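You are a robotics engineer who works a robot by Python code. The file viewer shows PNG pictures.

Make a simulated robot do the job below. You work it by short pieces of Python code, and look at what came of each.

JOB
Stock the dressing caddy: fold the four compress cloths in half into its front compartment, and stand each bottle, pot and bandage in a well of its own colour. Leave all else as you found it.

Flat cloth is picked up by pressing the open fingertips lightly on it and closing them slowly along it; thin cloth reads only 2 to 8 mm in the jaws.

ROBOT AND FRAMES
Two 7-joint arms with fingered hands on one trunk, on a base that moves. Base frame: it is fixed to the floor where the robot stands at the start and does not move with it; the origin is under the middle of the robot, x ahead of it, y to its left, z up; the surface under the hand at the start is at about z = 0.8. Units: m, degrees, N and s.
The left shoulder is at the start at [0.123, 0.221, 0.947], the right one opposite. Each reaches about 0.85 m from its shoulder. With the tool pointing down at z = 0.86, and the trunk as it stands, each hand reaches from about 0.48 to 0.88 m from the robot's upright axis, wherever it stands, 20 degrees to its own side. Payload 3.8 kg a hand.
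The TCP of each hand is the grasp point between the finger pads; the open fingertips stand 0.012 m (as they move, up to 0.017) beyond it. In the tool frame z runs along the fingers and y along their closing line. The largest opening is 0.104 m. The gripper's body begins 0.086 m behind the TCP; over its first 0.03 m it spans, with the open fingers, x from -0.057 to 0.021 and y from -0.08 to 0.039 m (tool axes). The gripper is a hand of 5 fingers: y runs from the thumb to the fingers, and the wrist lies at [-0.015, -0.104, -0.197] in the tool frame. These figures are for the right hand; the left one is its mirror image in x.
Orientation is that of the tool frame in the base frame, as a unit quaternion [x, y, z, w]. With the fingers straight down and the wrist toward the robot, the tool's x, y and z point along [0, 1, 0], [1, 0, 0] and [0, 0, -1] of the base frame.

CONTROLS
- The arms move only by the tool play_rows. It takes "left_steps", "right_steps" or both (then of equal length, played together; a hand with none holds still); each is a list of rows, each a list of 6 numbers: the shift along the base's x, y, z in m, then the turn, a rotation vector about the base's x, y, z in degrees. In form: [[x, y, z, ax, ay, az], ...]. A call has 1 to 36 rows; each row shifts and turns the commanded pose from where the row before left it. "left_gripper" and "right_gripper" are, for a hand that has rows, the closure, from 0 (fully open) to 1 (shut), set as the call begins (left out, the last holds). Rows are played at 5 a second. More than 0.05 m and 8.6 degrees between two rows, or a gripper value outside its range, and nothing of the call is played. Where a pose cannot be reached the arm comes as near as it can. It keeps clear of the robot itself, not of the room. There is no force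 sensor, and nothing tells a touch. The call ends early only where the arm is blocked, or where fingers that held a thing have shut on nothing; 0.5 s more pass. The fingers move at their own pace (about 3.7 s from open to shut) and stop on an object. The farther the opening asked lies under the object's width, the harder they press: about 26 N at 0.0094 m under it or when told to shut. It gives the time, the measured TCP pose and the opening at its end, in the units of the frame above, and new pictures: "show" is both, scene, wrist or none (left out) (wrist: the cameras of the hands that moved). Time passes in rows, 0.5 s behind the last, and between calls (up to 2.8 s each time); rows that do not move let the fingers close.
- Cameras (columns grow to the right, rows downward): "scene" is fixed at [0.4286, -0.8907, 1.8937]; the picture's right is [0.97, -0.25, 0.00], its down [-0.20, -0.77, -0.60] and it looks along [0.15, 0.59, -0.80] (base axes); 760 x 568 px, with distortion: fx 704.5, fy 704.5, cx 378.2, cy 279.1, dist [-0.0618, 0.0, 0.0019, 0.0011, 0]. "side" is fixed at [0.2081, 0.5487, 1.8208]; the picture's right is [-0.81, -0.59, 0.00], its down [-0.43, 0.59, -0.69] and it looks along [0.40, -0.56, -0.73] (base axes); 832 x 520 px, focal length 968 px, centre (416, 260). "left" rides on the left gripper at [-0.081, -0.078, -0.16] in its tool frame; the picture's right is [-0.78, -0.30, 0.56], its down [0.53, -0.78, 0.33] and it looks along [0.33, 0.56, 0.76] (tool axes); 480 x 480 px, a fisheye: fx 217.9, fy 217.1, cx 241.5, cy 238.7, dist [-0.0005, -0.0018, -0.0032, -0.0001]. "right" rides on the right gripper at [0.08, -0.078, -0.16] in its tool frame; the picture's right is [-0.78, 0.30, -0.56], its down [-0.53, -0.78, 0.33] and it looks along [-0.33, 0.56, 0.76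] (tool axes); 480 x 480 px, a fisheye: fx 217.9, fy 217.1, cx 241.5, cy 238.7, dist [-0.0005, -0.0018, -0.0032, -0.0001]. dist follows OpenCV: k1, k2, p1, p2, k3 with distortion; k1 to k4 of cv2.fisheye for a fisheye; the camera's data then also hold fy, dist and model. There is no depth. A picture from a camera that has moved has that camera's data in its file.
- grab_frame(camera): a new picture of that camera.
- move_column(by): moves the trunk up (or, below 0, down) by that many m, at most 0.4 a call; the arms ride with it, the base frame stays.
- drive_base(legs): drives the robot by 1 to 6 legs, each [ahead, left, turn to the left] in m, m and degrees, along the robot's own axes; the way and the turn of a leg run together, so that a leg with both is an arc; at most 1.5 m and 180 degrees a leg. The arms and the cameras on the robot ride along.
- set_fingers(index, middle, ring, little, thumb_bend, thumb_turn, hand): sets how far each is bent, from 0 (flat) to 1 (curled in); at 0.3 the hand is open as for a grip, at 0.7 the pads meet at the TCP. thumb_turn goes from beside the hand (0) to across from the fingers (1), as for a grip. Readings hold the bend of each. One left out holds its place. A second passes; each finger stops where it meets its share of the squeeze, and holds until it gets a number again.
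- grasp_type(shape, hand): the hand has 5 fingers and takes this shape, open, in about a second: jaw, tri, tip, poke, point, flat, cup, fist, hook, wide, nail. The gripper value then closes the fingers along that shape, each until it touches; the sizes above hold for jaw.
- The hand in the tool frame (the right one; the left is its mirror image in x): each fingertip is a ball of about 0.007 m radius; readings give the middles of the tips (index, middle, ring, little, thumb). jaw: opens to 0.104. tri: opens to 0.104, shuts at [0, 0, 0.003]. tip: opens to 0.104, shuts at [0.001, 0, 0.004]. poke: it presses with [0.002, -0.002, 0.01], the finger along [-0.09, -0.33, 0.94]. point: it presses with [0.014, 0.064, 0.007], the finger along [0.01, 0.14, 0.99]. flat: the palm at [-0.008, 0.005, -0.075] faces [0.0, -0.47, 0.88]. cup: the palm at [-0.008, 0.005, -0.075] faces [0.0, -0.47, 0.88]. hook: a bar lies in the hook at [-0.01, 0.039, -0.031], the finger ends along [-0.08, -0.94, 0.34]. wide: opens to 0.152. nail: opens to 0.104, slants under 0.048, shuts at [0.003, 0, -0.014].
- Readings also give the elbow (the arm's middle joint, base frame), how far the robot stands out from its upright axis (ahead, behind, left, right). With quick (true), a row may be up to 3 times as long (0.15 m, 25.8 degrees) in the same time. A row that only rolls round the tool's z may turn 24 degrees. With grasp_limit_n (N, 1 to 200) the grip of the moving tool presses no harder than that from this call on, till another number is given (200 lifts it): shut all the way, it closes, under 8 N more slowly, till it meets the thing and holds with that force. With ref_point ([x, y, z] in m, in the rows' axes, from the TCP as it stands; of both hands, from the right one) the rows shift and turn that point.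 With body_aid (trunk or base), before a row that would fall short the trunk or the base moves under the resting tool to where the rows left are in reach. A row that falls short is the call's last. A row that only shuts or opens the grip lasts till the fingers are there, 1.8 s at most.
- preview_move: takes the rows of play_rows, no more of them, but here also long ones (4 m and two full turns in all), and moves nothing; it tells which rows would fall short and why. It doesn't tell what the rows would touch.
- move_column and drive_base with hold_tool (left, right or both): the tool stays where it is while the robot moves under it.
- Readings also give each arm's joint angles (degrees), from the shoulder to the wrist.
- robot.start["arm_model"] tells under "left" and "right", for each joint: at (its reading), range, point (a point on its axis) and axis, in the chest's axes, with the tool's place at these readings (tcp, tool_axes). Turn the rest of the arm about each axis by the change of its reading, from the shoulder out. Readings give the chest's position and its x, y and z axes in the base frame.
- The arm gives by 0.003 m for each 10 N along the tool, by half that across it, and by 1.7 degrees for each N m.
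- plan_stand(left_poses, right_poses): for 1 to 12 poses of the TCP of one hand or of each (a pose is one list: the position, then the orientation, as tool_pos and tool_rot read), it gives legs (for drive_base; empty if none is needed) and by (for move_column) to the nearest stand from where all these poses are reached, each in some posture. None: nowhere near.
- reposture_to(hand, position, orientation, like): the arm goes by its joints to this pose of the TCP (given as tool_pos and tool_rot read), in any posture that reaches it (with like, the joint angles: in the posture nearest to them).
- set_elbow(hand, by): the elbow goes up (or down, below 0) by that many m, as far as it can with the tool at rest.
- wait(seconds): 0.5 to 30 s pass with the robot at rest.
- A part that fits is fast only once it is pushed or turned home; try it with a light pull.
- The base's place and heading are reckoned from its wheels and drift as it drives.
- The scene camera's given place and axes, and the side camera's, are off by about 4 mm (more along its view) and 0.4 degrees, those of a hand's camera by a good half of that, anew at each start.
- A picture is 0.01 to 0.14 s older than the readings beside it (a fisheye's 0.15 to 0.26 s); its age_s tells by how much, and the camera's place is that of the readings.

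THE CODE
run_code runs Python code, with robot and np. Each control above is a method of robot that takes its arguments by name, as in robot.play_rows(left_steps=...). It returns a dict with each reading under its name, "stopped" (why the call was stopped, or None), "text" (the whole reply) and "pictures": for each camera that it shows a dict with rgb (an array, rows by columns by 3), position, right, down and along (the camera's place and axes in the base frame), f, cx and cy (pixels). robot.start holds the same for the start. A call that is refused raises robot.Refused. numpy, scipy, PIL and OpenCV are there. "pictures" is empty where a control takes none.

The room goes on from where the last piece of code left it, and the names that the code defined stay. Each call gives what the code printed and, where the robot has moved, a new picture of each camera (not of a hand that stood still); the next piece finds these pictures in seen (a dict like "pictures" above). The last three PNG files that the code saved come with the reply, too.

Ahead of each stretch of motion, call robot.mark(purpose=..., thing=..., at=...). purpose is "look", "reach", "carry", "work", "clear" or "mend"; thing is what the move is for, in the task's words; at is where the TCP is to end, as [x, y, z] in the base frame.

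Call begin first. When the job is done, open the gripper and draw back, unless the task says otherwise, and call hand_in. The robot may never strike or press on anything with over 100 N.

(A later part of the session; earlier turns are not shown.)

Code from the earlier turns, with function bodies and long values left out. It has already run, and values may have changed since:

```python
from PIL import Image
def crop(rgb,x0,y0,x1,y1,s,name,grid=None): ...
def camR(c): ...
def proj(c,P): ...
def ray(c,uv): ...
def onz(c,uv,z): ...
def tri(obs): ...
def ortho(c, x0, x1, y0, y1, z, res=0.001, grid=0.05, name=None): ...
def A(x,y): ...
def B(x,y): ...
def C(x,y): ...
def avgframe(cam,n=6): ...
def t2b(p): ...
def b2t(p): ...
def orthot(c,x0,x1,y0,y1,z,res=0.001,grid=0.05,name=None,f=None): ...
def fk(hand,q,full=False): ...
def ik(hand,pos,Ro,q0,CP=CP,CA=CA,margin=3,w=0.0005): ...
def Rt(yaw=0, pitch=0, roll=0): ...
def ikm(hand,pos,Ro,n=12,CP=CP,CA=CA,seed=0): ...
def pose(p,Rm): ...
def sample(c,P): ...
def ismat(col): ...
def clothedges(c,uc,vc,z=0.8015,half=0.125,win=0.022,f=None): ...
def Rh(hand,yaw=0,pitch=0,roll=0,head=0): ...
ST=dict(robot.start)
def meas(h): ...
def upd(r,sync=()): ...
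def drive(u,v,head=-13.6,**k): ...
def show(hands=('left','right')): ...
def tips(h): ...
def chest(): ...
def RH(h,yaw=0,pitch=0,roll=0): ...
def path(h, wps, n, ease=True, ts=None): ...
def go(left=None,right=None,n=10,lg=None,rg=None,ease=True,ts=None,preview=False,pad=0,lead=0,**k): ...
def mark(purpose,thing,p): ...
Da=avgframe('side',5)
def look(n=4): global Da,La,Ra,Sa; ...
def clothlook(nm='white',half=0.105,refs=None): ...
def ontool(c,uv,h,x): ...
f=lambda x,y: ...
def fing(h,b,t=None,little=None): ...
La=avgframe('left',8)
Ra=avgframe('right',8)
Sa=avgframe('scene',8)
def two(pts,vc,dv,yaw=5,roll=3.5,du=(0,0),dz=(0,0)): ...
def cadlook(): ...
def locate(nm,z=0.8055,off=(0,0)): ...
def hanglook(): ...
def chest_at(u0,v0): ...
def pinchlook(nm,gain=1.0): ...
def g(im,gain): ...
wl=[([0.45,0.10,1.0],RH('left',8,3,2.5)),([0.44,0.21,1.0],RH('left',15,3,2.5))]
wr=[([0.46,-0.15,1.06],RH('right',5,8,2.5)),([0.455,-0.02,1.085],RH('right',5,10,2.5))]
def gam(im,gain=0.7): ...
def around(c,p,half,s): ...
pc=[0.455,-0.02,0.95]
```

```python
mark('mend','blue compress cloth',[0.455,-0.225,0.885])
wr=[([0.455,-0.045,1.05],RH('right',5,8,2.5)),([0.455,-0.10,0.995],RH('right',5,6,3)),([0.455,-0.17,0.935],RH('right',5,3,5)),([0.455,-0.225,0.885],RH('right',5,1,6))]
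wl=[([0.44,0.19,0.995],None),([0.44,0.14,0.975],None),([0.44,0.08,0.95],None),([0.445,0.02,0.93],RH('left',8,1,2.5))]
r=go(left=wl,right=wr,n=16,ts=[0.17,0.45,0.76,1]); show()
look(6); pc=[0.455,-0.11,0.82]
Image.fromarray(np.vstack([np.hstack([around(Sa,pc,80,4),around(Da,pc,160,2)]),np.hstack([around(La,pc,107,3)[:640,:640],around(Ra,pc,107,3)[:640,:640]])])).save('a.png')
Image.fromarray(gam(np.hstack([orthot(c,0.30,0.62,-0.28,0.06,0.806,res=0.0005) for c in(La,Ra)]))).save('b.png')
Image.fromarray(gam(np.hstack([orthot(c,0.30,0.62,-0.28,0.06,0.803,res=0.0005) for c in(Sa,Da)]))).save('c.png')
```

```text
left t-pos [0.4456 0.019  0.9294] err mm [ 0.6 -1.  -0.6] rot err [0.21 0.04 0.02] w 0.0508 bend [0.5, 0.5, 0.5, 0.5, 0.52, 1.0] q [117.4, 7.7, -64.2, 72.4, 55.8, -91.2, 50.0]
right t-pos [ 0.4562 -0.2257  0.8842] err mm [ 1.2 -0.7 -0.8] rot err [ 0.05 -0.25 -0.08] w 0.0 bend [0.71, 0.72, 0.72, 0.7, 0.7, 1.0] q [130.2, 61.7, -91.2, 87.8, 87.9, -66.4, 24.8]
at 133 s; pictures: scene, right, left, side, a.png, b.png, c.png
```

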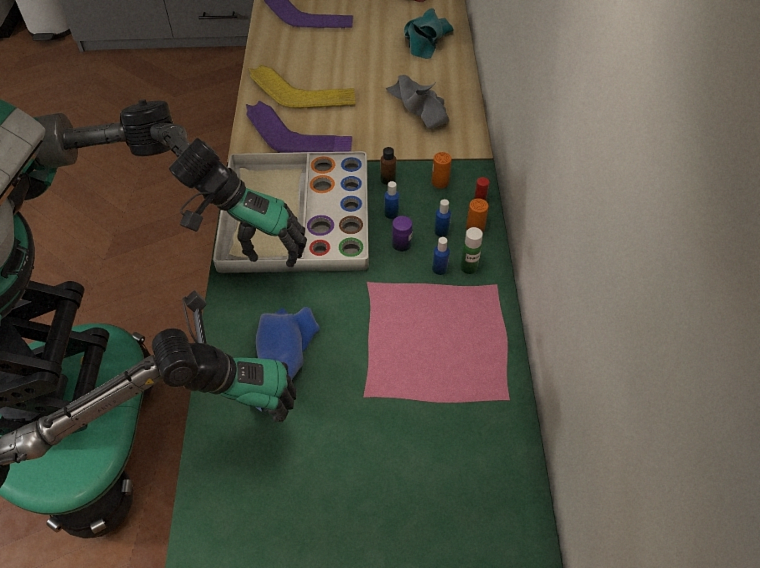

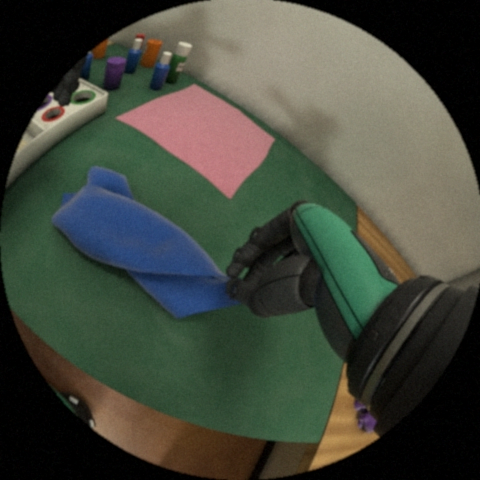

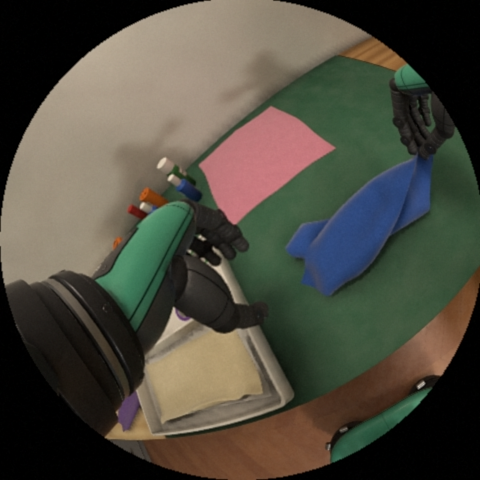

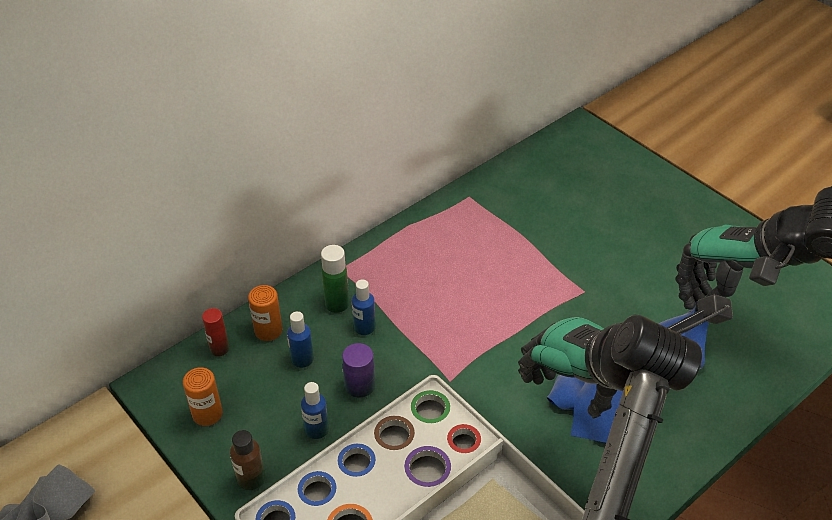

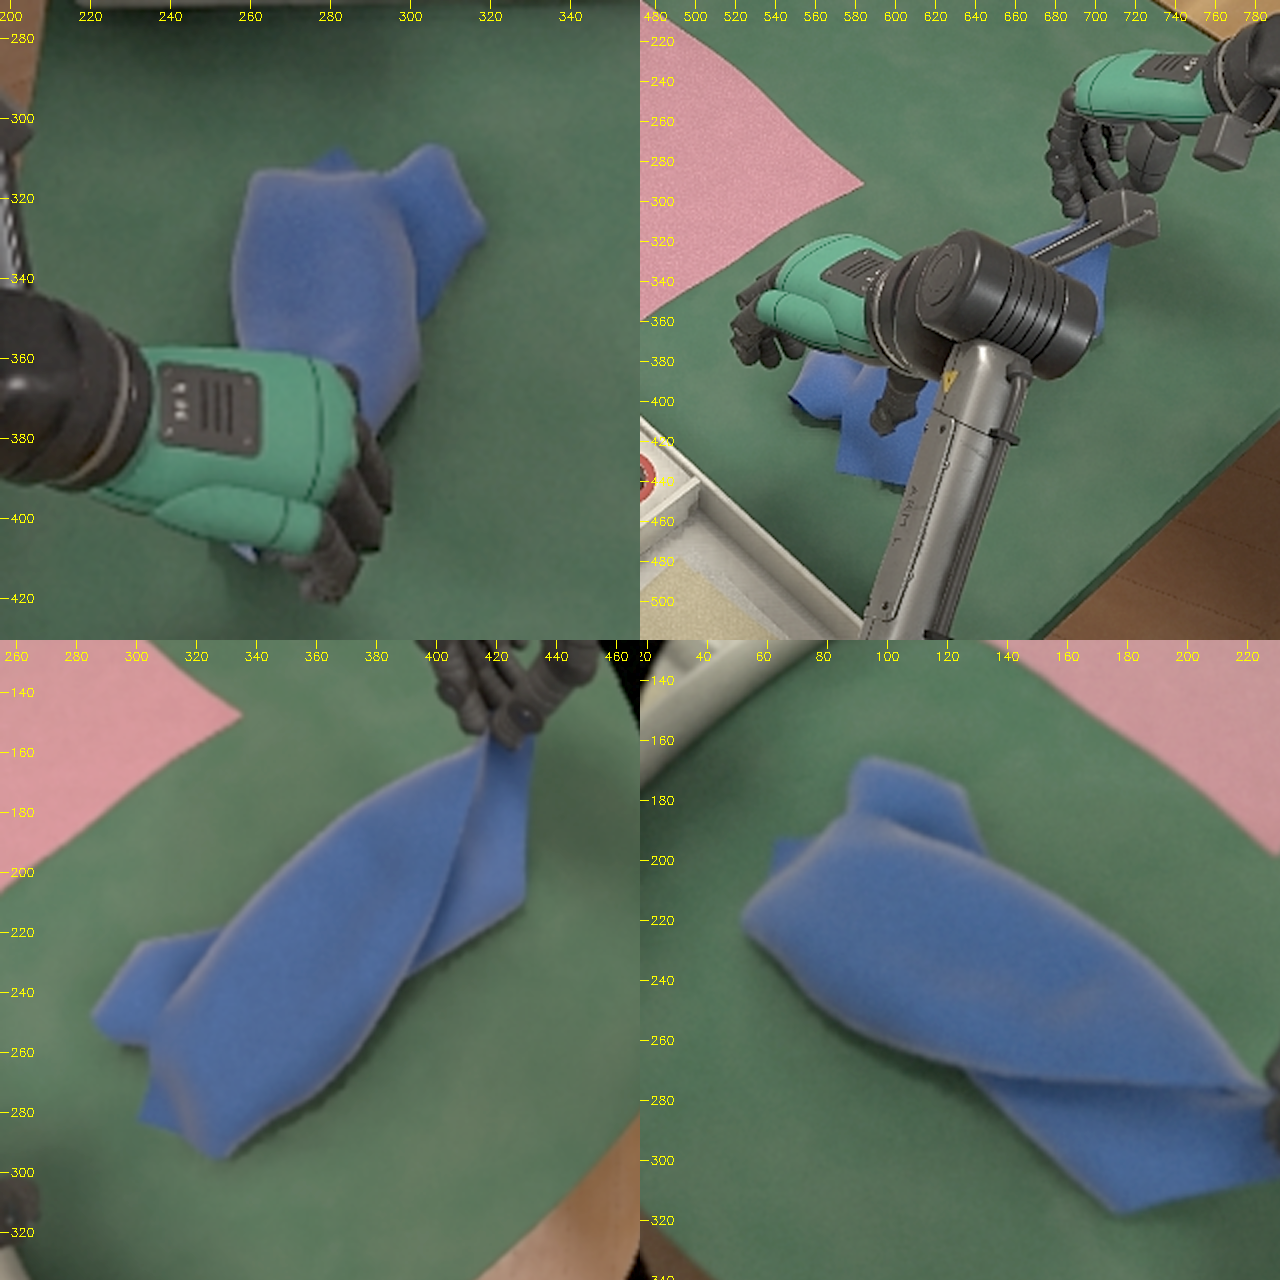

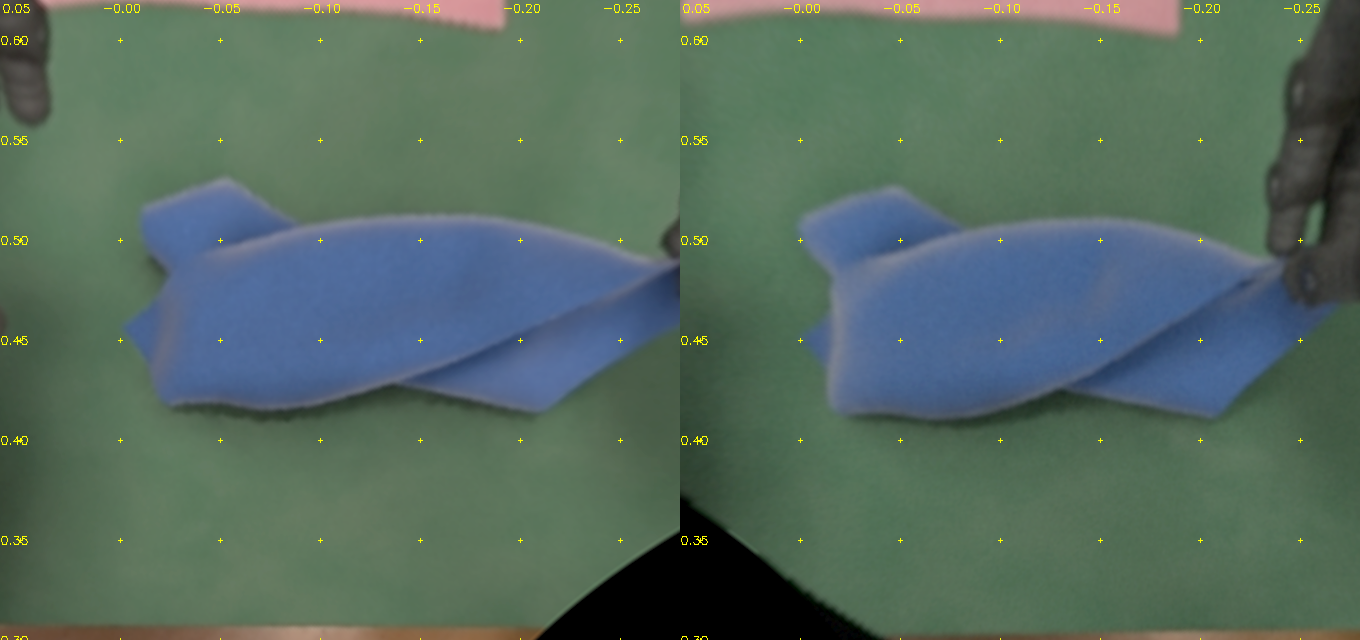

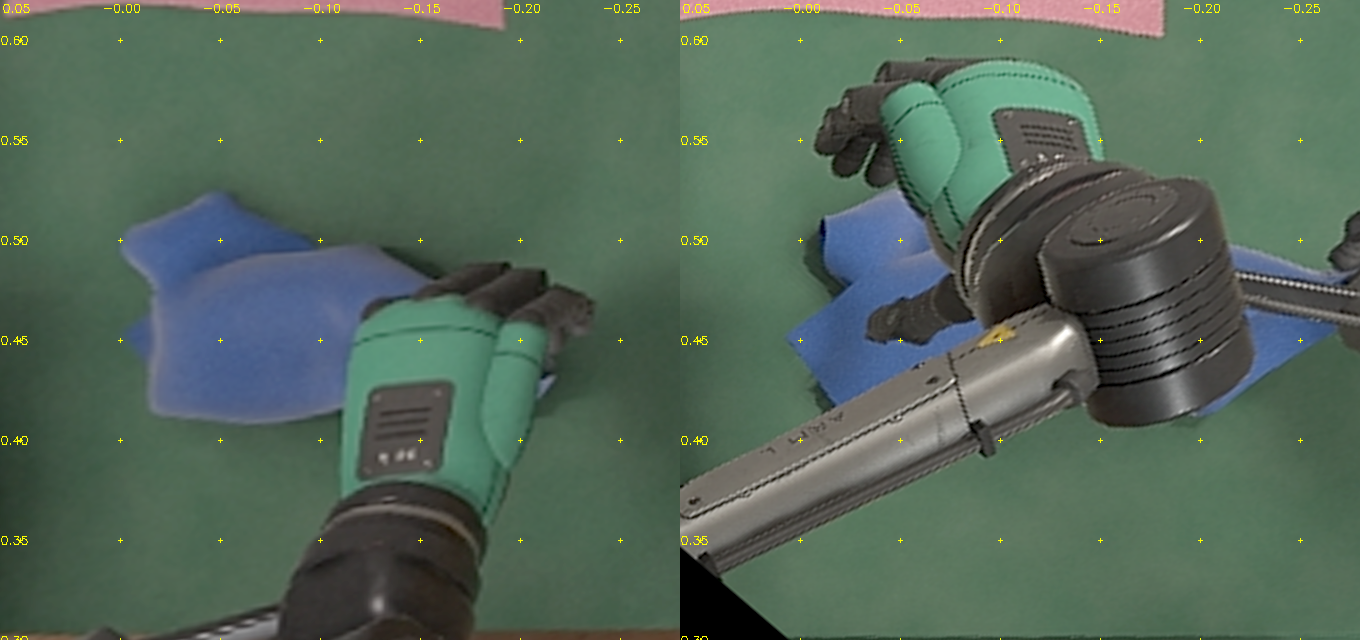

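```python
mark('mend','blue compress cloth',[0.398,-0.05,0.8185])
RLd=RH('left',5,-4,2.5)
r=go(left=[([0.40,-0.045,0.865],RLd),([0.398,-0.05,0.83],RLd),([0.398,-0.05,0.8188],RLd)],right=[([0.455,-0.224,0.88],None),([0.455,-0.223,0.877],None),([0.455,-0.222,0.875],None)],n=12,ts=[0.55,0.8,1]); show(); print(tips('left').round(3))
def mendlook():
    look(6)
    Image.fromarray(gam(np.hstack([orthot(c,0.28,0.60,-0.28,0.06,0.806,res=0.0005) for c in(La,Ra)]))).save('b.png')
    Image.fromarray(gam(np.hstack([orthot(c,0.28,0.60,-0.28,0.06,0.803,res=0.0005) for c in(Sa,Da)]))).save('c.png')
```

```text
left t-pos [ 0.3983 -0.0506  0.8186] err mm [ 0.3 -0.6 -0.2] rot err [-0.03 -0.22 -0.13] w 0.0516 bend [0.5, 0.5, 0.5, 0.5, 0.5, 1.0] q [108.9, 1.0, -71.5, 76.2, 51.1, -90.6, 64.3]
right t-pos [ 0.456  -0.2227  0.8749] err mm [ 1.  -0.7 -0.1] rot err [ 0.05 -0.25 -0.08] w 0.0 bend [0.71, 0.72, 0.72, 0.7, 0.7, 1.0] q [129.4, 62.0, -91.3, 88.8, 87.1, -65.5, 25.7]
[[ 0.431 -0.06   0.813]
 [ 0.431 -0.043  0.811]
 [ 0.434 -0.026  0.815]
 [ 0.438 -0.011  0.826]
 [ 0.365 -0.047  0.818]]
at 137 s; pictures: scene, right, left, side
```

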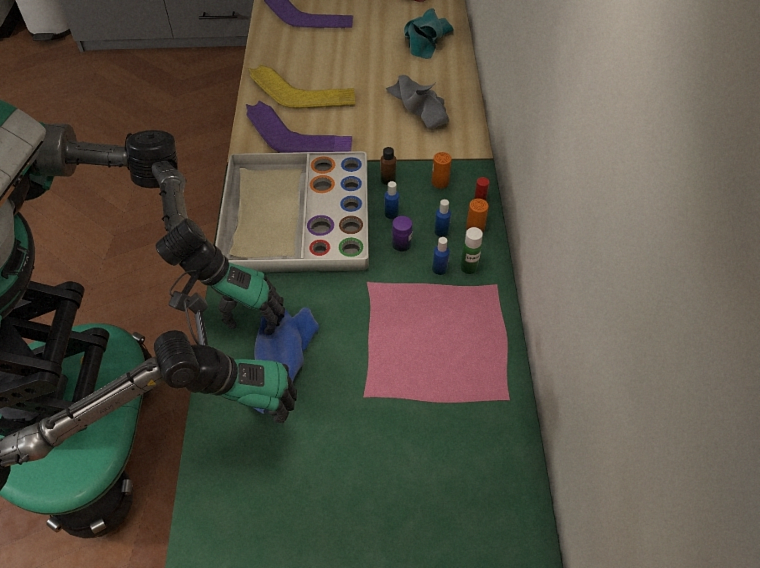

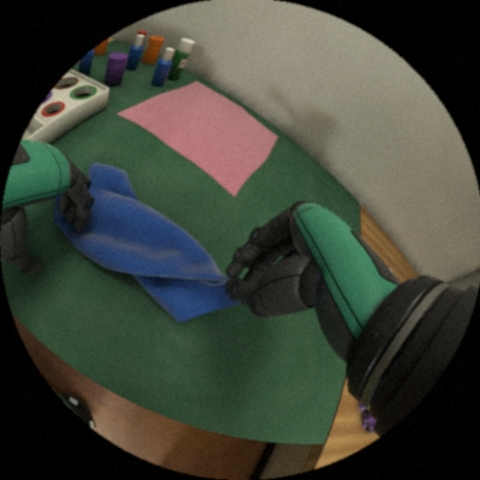

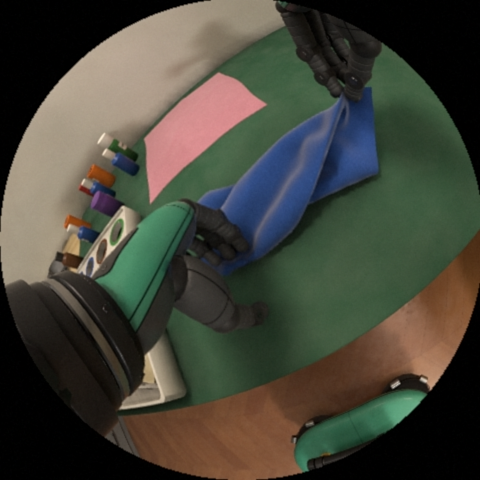

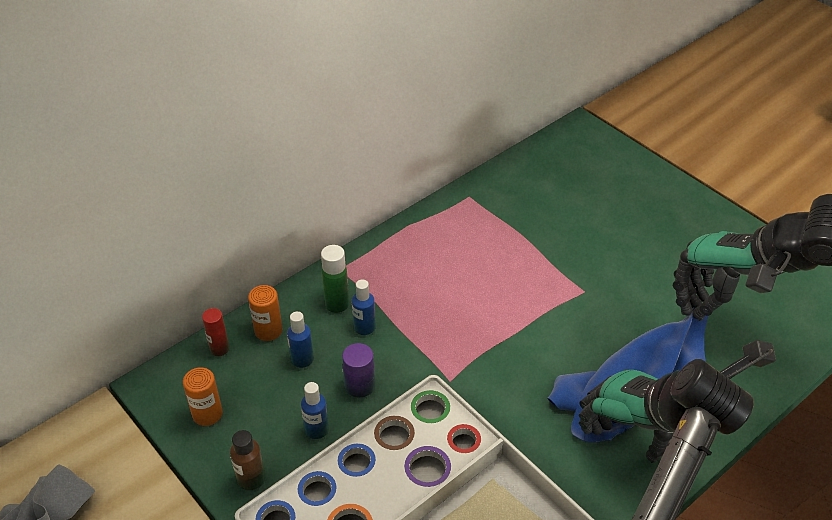

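```python
r=go(left=[([0.397,-0.05,0.8165],RLd)],n=1); show(['left'])
mark('mend','blue compress cloth',[0.315,-0.053,0.8165])
r=go(left=[([0.315,-0.053,0.8165],RLd)],right=[([0.425,-0.22,0.872],None)],n=12); show(); mendlook()
```

```text
left t-pos [ 0.3979 -0.0504  0.8182] err mm [ 0.9 -0.4  1.7] rot err [-0.04 -0.06 -0.13] w 0.0522 bend [0.5, 0.5, 0.5, 0.5, 0.5, 1.0] q [108.8, 1.0, -71.5, 76.1, 51.1, -90.6, 64.2]
left t-pos [ 0.3157 -0.0526  0.8174] err mm [0.7 0.4 0.9] rot err [-0.04 -0.06  0.03] w 0.0519 bend [0.5, 0.5, 0.5, 0.5, 0.5, 1.0] q [106.8, 4.2, -72.0, 94.6, 51.3, -99.5, 76.2]
right t-pos [ 0.4255 -0.2205  0.8722] err mm [ 0.5 -0.5  0.2] rot err [ 0.05 -0.25 -0.08] w 0.0 bend [0.71, 0.72, 0.72, 0.7, 0.7, 1.0] q [129.5, 67.2, -90.6, 97.1, 85.8, -66.5, 29.0]
at 141 s; pictures: scene, right, left, side, b.png, c.png
```

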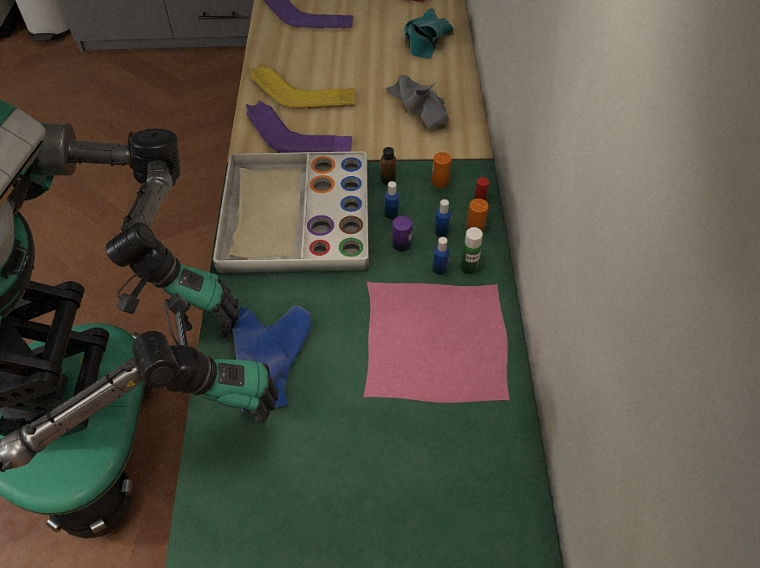

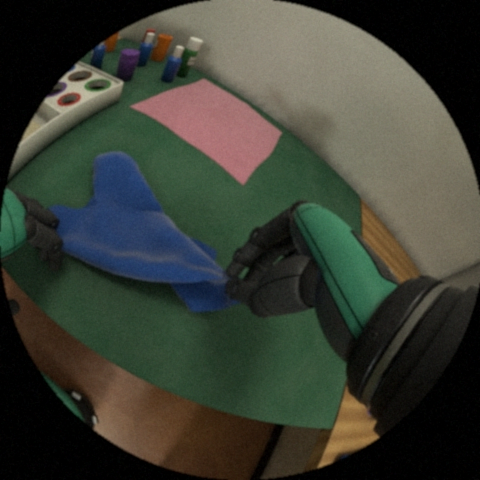

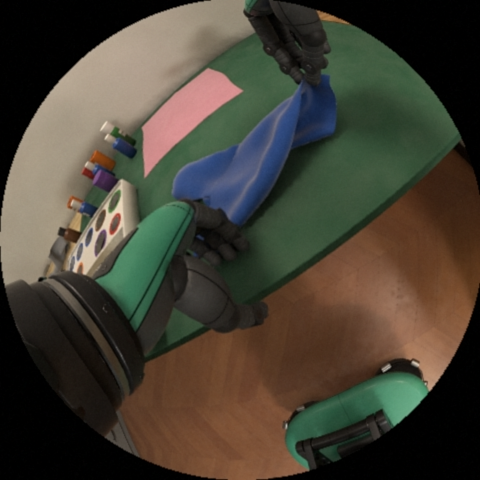

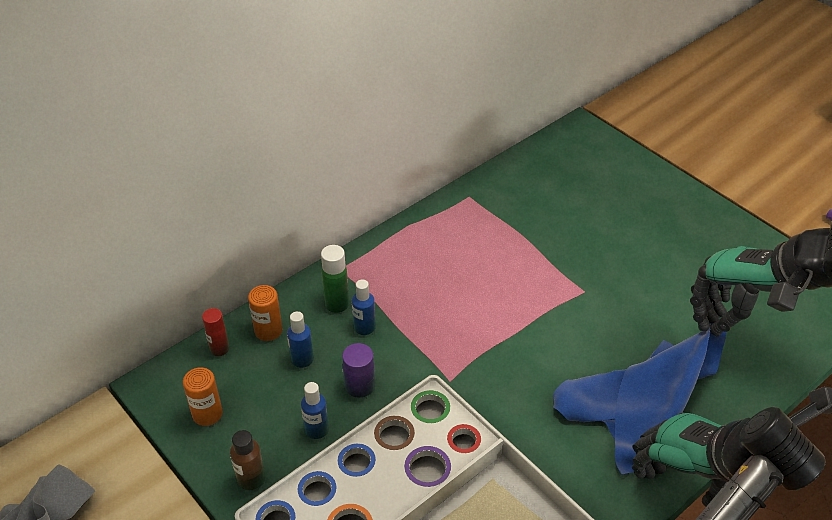

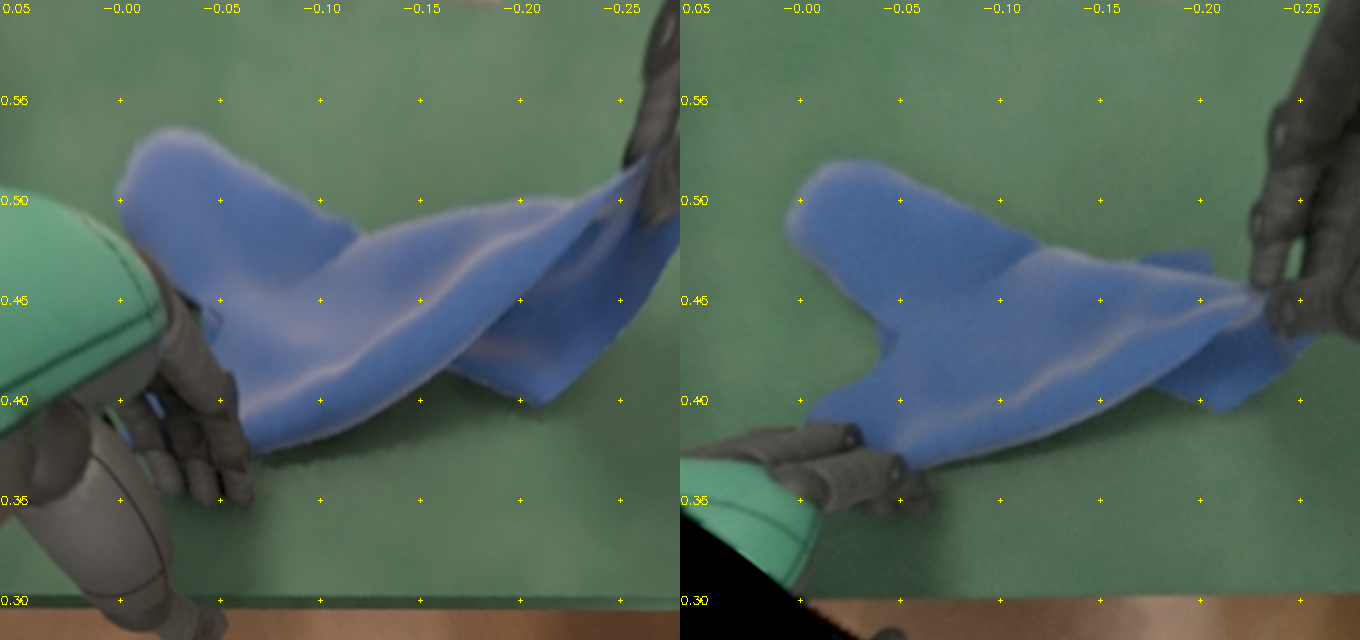

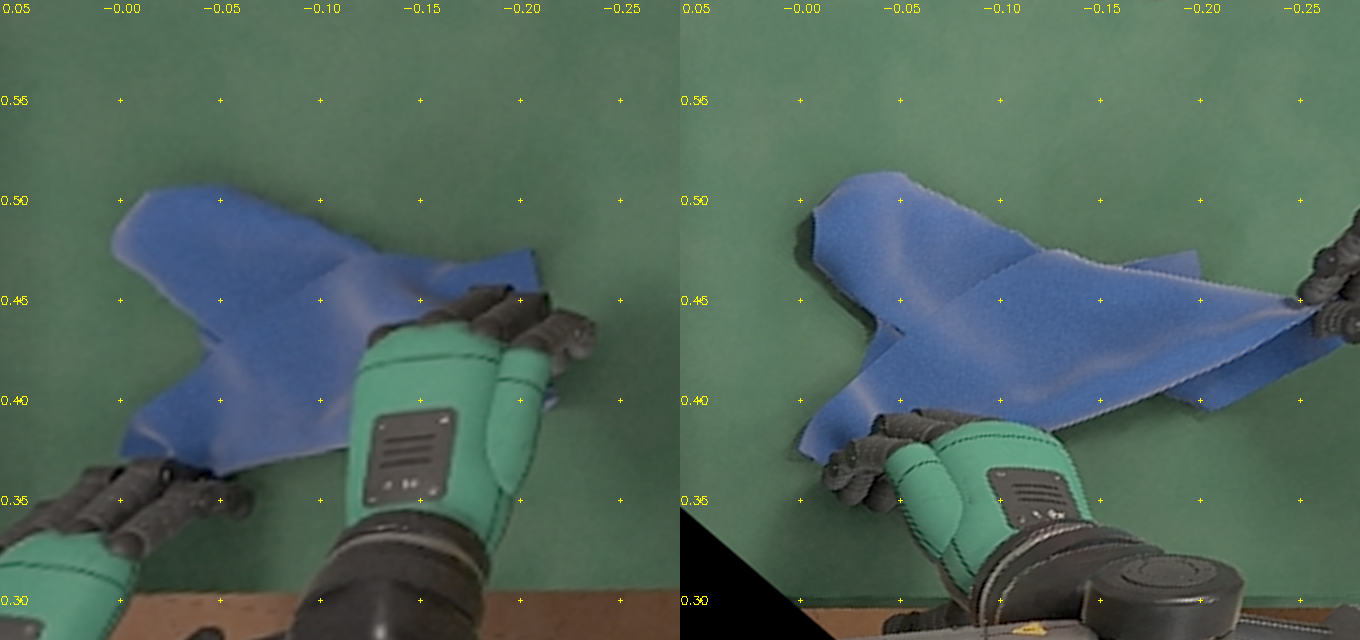

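```python
r=go(left=[([0.325,-0.045,0.85],RLd),([0.40,0.03,0.89],RH('left',5,0,2.5))],n=8); show(); look(10)
def enh(im,lo=20,hi=170): return np.clip((im.astype(float)-lo)*255/(hi-lo),0,255).astype(np.uint8)
Image.fromarray(enh(orthot(La,0.33,0.56,-0.25,0.03,0.806,res=0.00025,grid=0.02))).save('a.png')
Image.fromarray(enh(orthot(Sa,0.33,0.56,-0.25,0.03,0.803,res=0.00025,grid=0.02))).save('b.png')
Image.fromarray(enh(orthot(Ra,0.33,0.56,-0.25,0.03,0.806,res=0.00025,grid=0.02))).save('c.png')
```

```text
left t-pos [0.3999 0.0301 0.8892] err mm [-0.1  0.1 -0.8] rot err [ 0.01  0.4  -0.21] w 0.0519 bend [0.5, 0.5, 0.5, 0.5, 0.5, 1.0] q [114.1, 15.0, -67.8, 88.6, 57.1, -94.1, 61.6]
right t-pos [ 0.4258 -0.2206  0.8719] err mm [ 0.8 -0.6 -0.1] rot err [ 0.03 -0.09 -0.07] w 0.0 bend [0.71, 0.72, 0.72, 0.7, 0.7, 1.0] q [129.5, 67.2, -90.6, 97.0, 85.8, -66.5, 28.9]
at 143 s; pictures: scene, left, side, a.png, b.png, c.png
```

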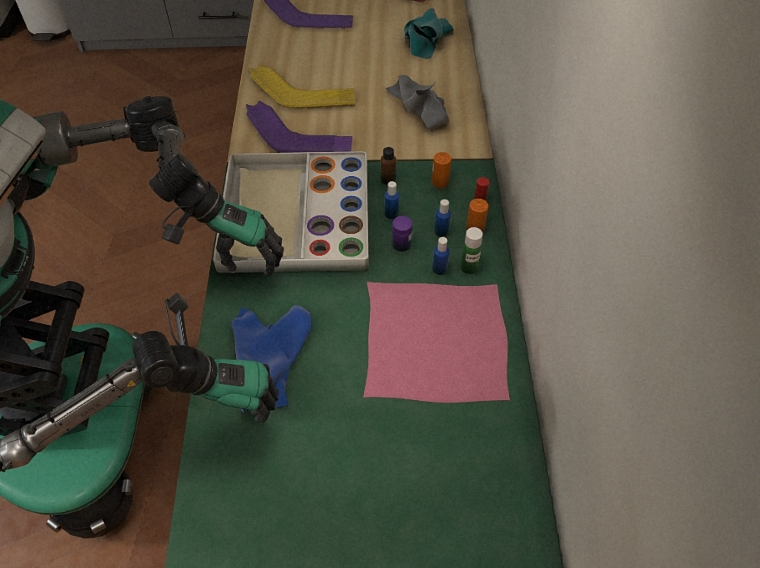

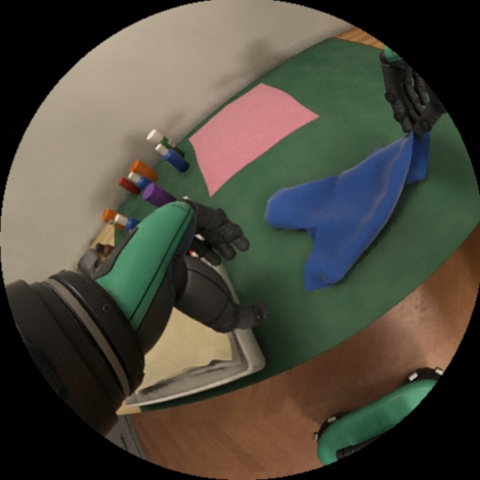

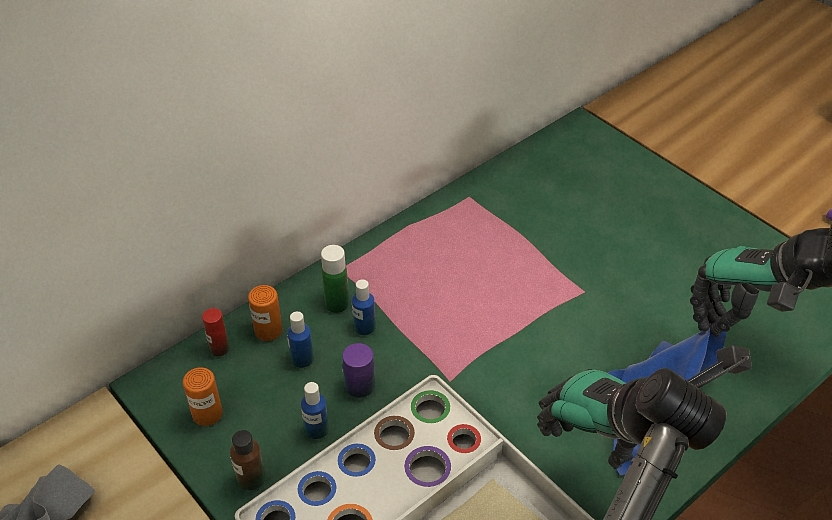

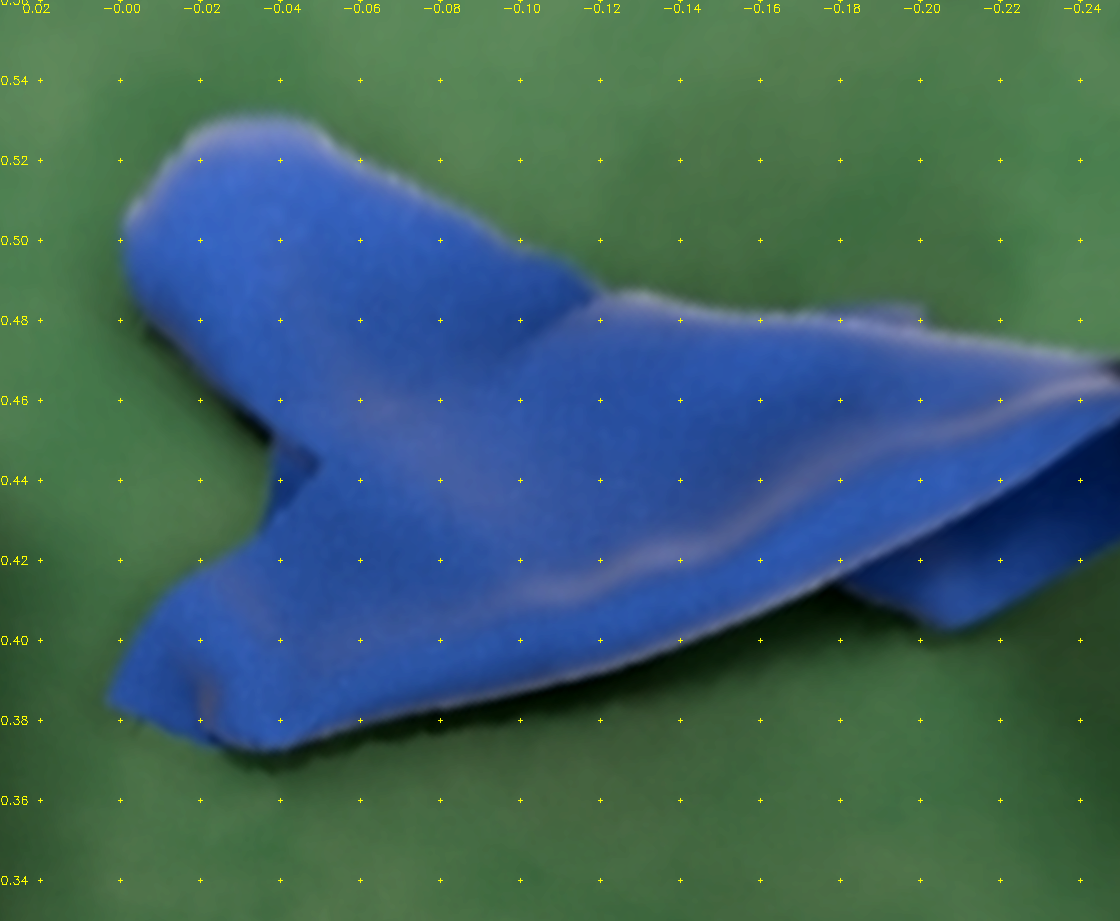

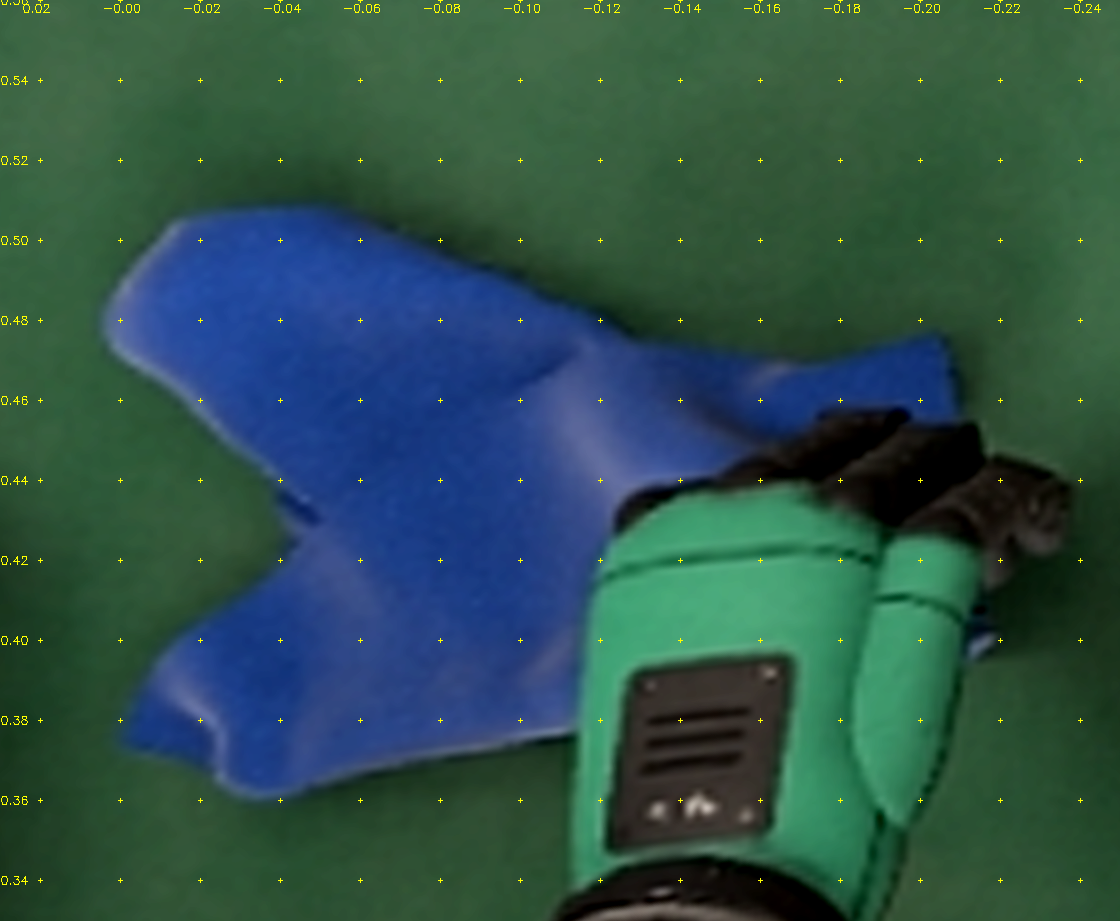

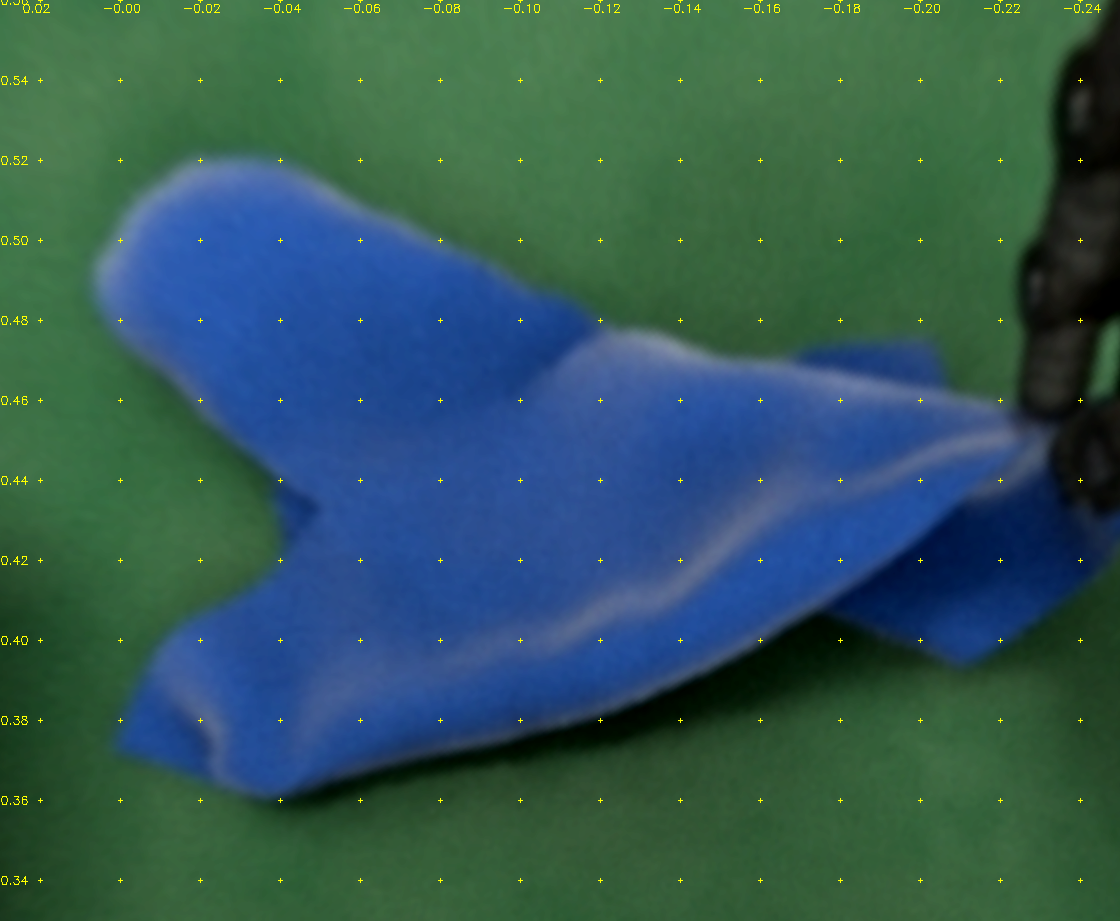

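```python
mark('mend','blue compress cloth corner',[0.393,-0.021,0.8145])
RL=RH('left',5,0.3,2.5)
r=go(left=[([0.393,-0.018,0.85],RL),([0.393,-0.021,0.825],RL),([0.393,-0.021,0.8138],RL)],n=9,ts=[0.5,0.75,1],lg=0.42); show(['left']); print(tips('left').round(3))
fing('left',0.56);fing('left',0.65);fing('left',0.73)
def closelook(gain=0.7):
    look(5)
    a=np.hstack([crop(La['rgb'],180,200,340,360,4,'a.png'),around(Ra,b2t(meas('left')[0]),80,4)]);Image.fromarray(gam(a,0.8)).save('a.png')
closelook(); mendlook()
```

```text
left t-pos [ 0.3936 -0.0216  0.8152] err mm [ 0.6 -0.6  1.4] rot err [-0.07 -0.11 -0.04] w 0.058 bend [0.47, 0.48, 0.47, 0.47, 0.49, 1.0] q [109.6, 9.2, -75.3, 87.2, 50.9, -88.4, 68.8]
[[ 0.429 -0.032  0.812]
 [ 0.431 -0.013  0.812]
 [ 0.434  0.003  0.815]
 [ 0.436  0.018  0.825]
 [ 0.356 -0.018  0.812]]
left 0.56 [0.56, 0.51, 0.56, 0.56, 0.55, 1.0] w 0.0368 err [ 1.9 -0.5  2.1] [[0.0247, 0.0046], [0.0315, 0.0054], [-0.0274, 0.003]]
left 0.65 [0.64, 0.54, 0.65, 0.65, 0.66, 1.0] w 0.0139 err [ 2.3 -0.2  3.2] [[0.0146, 0.0038], [0.0268, 0.0067], [-0.0153, 0.0044]]
left 0.73 [0.71, 0.66, 0.73, 0.7, 0.68, 1.0] w 0.0 err [ 1.2 -0.3  1.3] [[0.0057, 0.0026], [0.0128, 0.0036], [-0.0082, 0.0016]]
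at 148 s; pictures: scene, left, side, a.png, b.png, c.png
```

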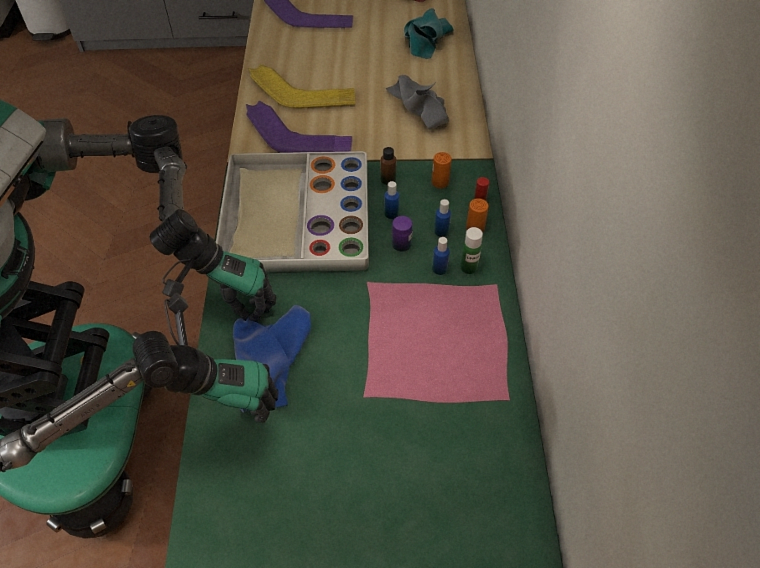

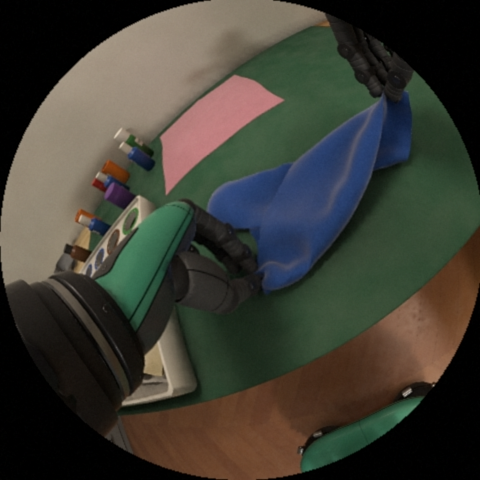

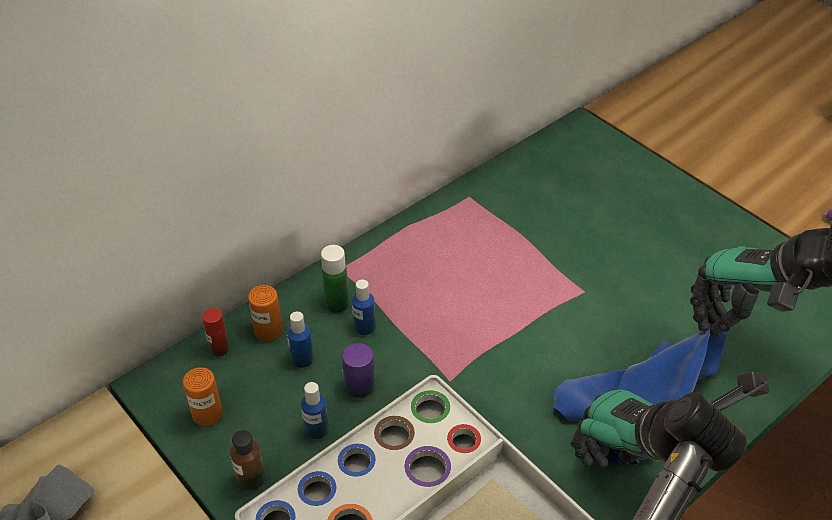

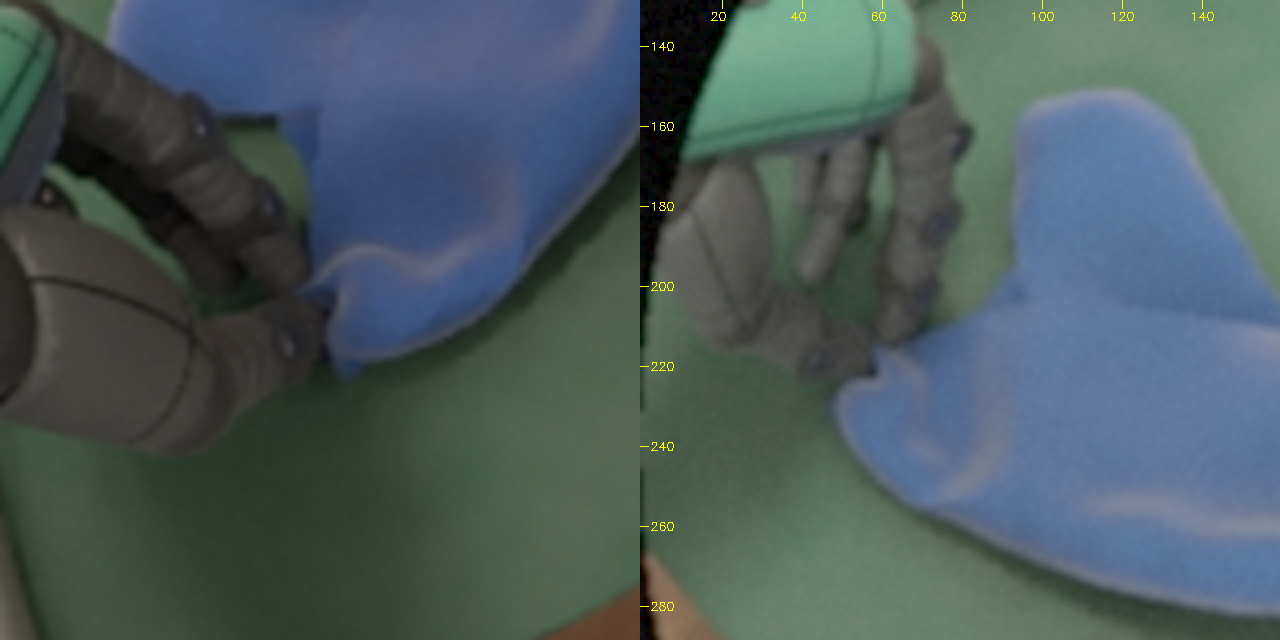

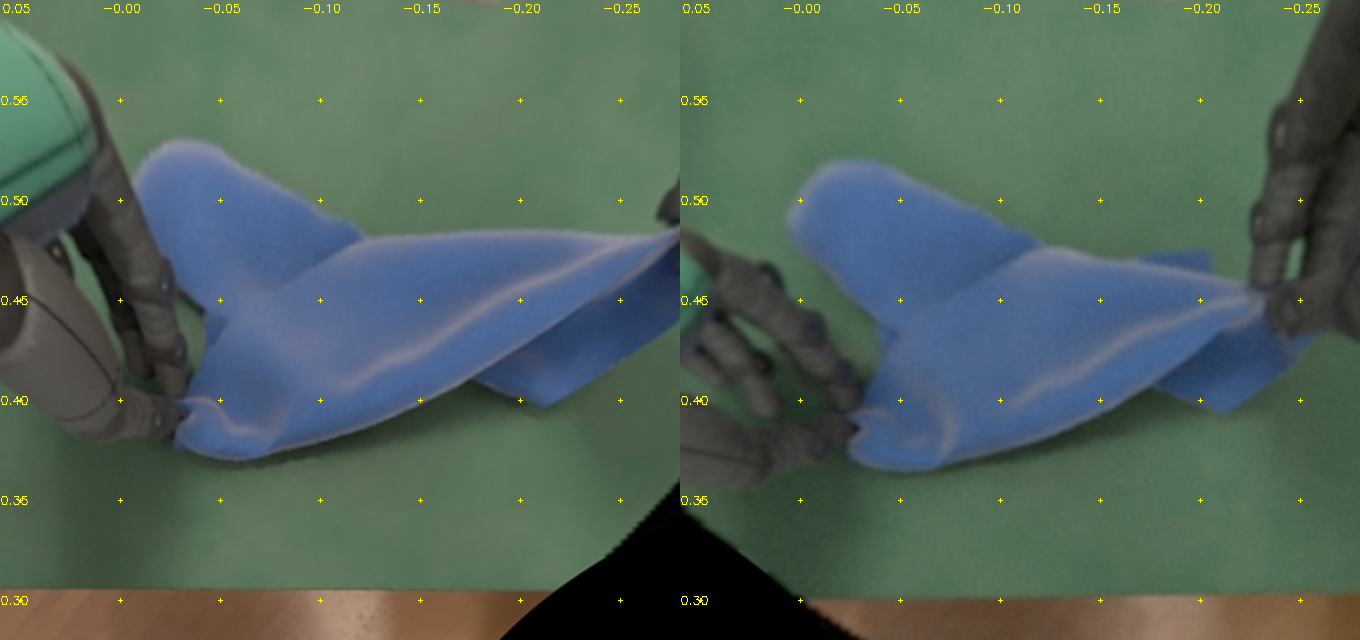

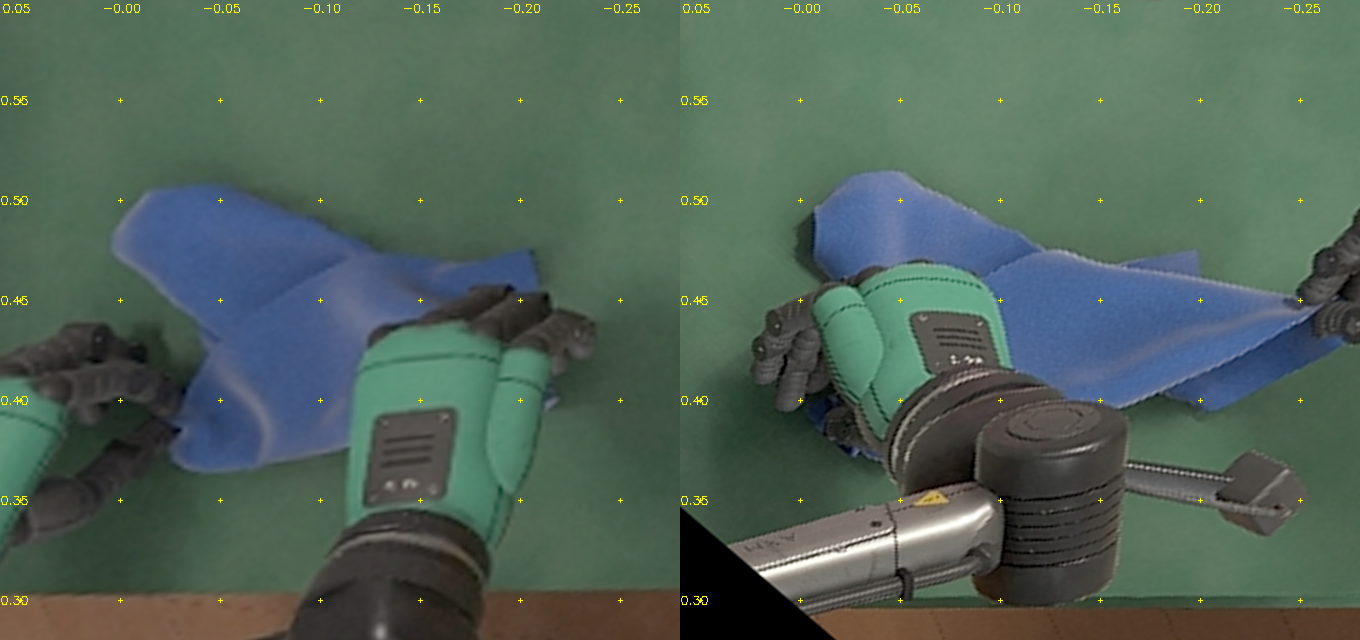

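```python
r=go(left=[([0.395,-0.019,0.89],RL)],right=[([0.43,-0.218,0.90],None)],n=9); show(); print(ST['left_fingertips'])
closelook(); mendlook()
```

```text
left t-pos [ 0.3957 -0.0198  0.8888] err mm [ 0.7 -0.8 -1.2] rot err [-0.09  0.21 -0.2 ] w 0.0 bend [0.71, 0.71, 0.73, 0.7, 0.71, 1.0] q [115.7, 6.6, -69.6, 82.2, 55.4, -93.7, 64.0]
right t-pos [ 0.4307 -0.2182  0.9005] err mm [ 0.7 -0.2  0.5] rot err [ 0.05 -0.25  0.01] w 0.0 bend [0.71, 0.72, 0.72, 0.7, 0.7, 1.0] q [132.7, 64.7, -90.7, 93.7, 87.8, -69.2, 27.9]
[[-0.0072, 0.0057, 0.0026], [0.0111, 0.005, 0.0017], [0.0271, 0.0009, -0.0046], [0.0428, 0.009, -0.0122], [-0.003, -0.0072, 0.0028]]
at 150 s; pictures: scene, right, left, side, a.png, b.png, c.png
```

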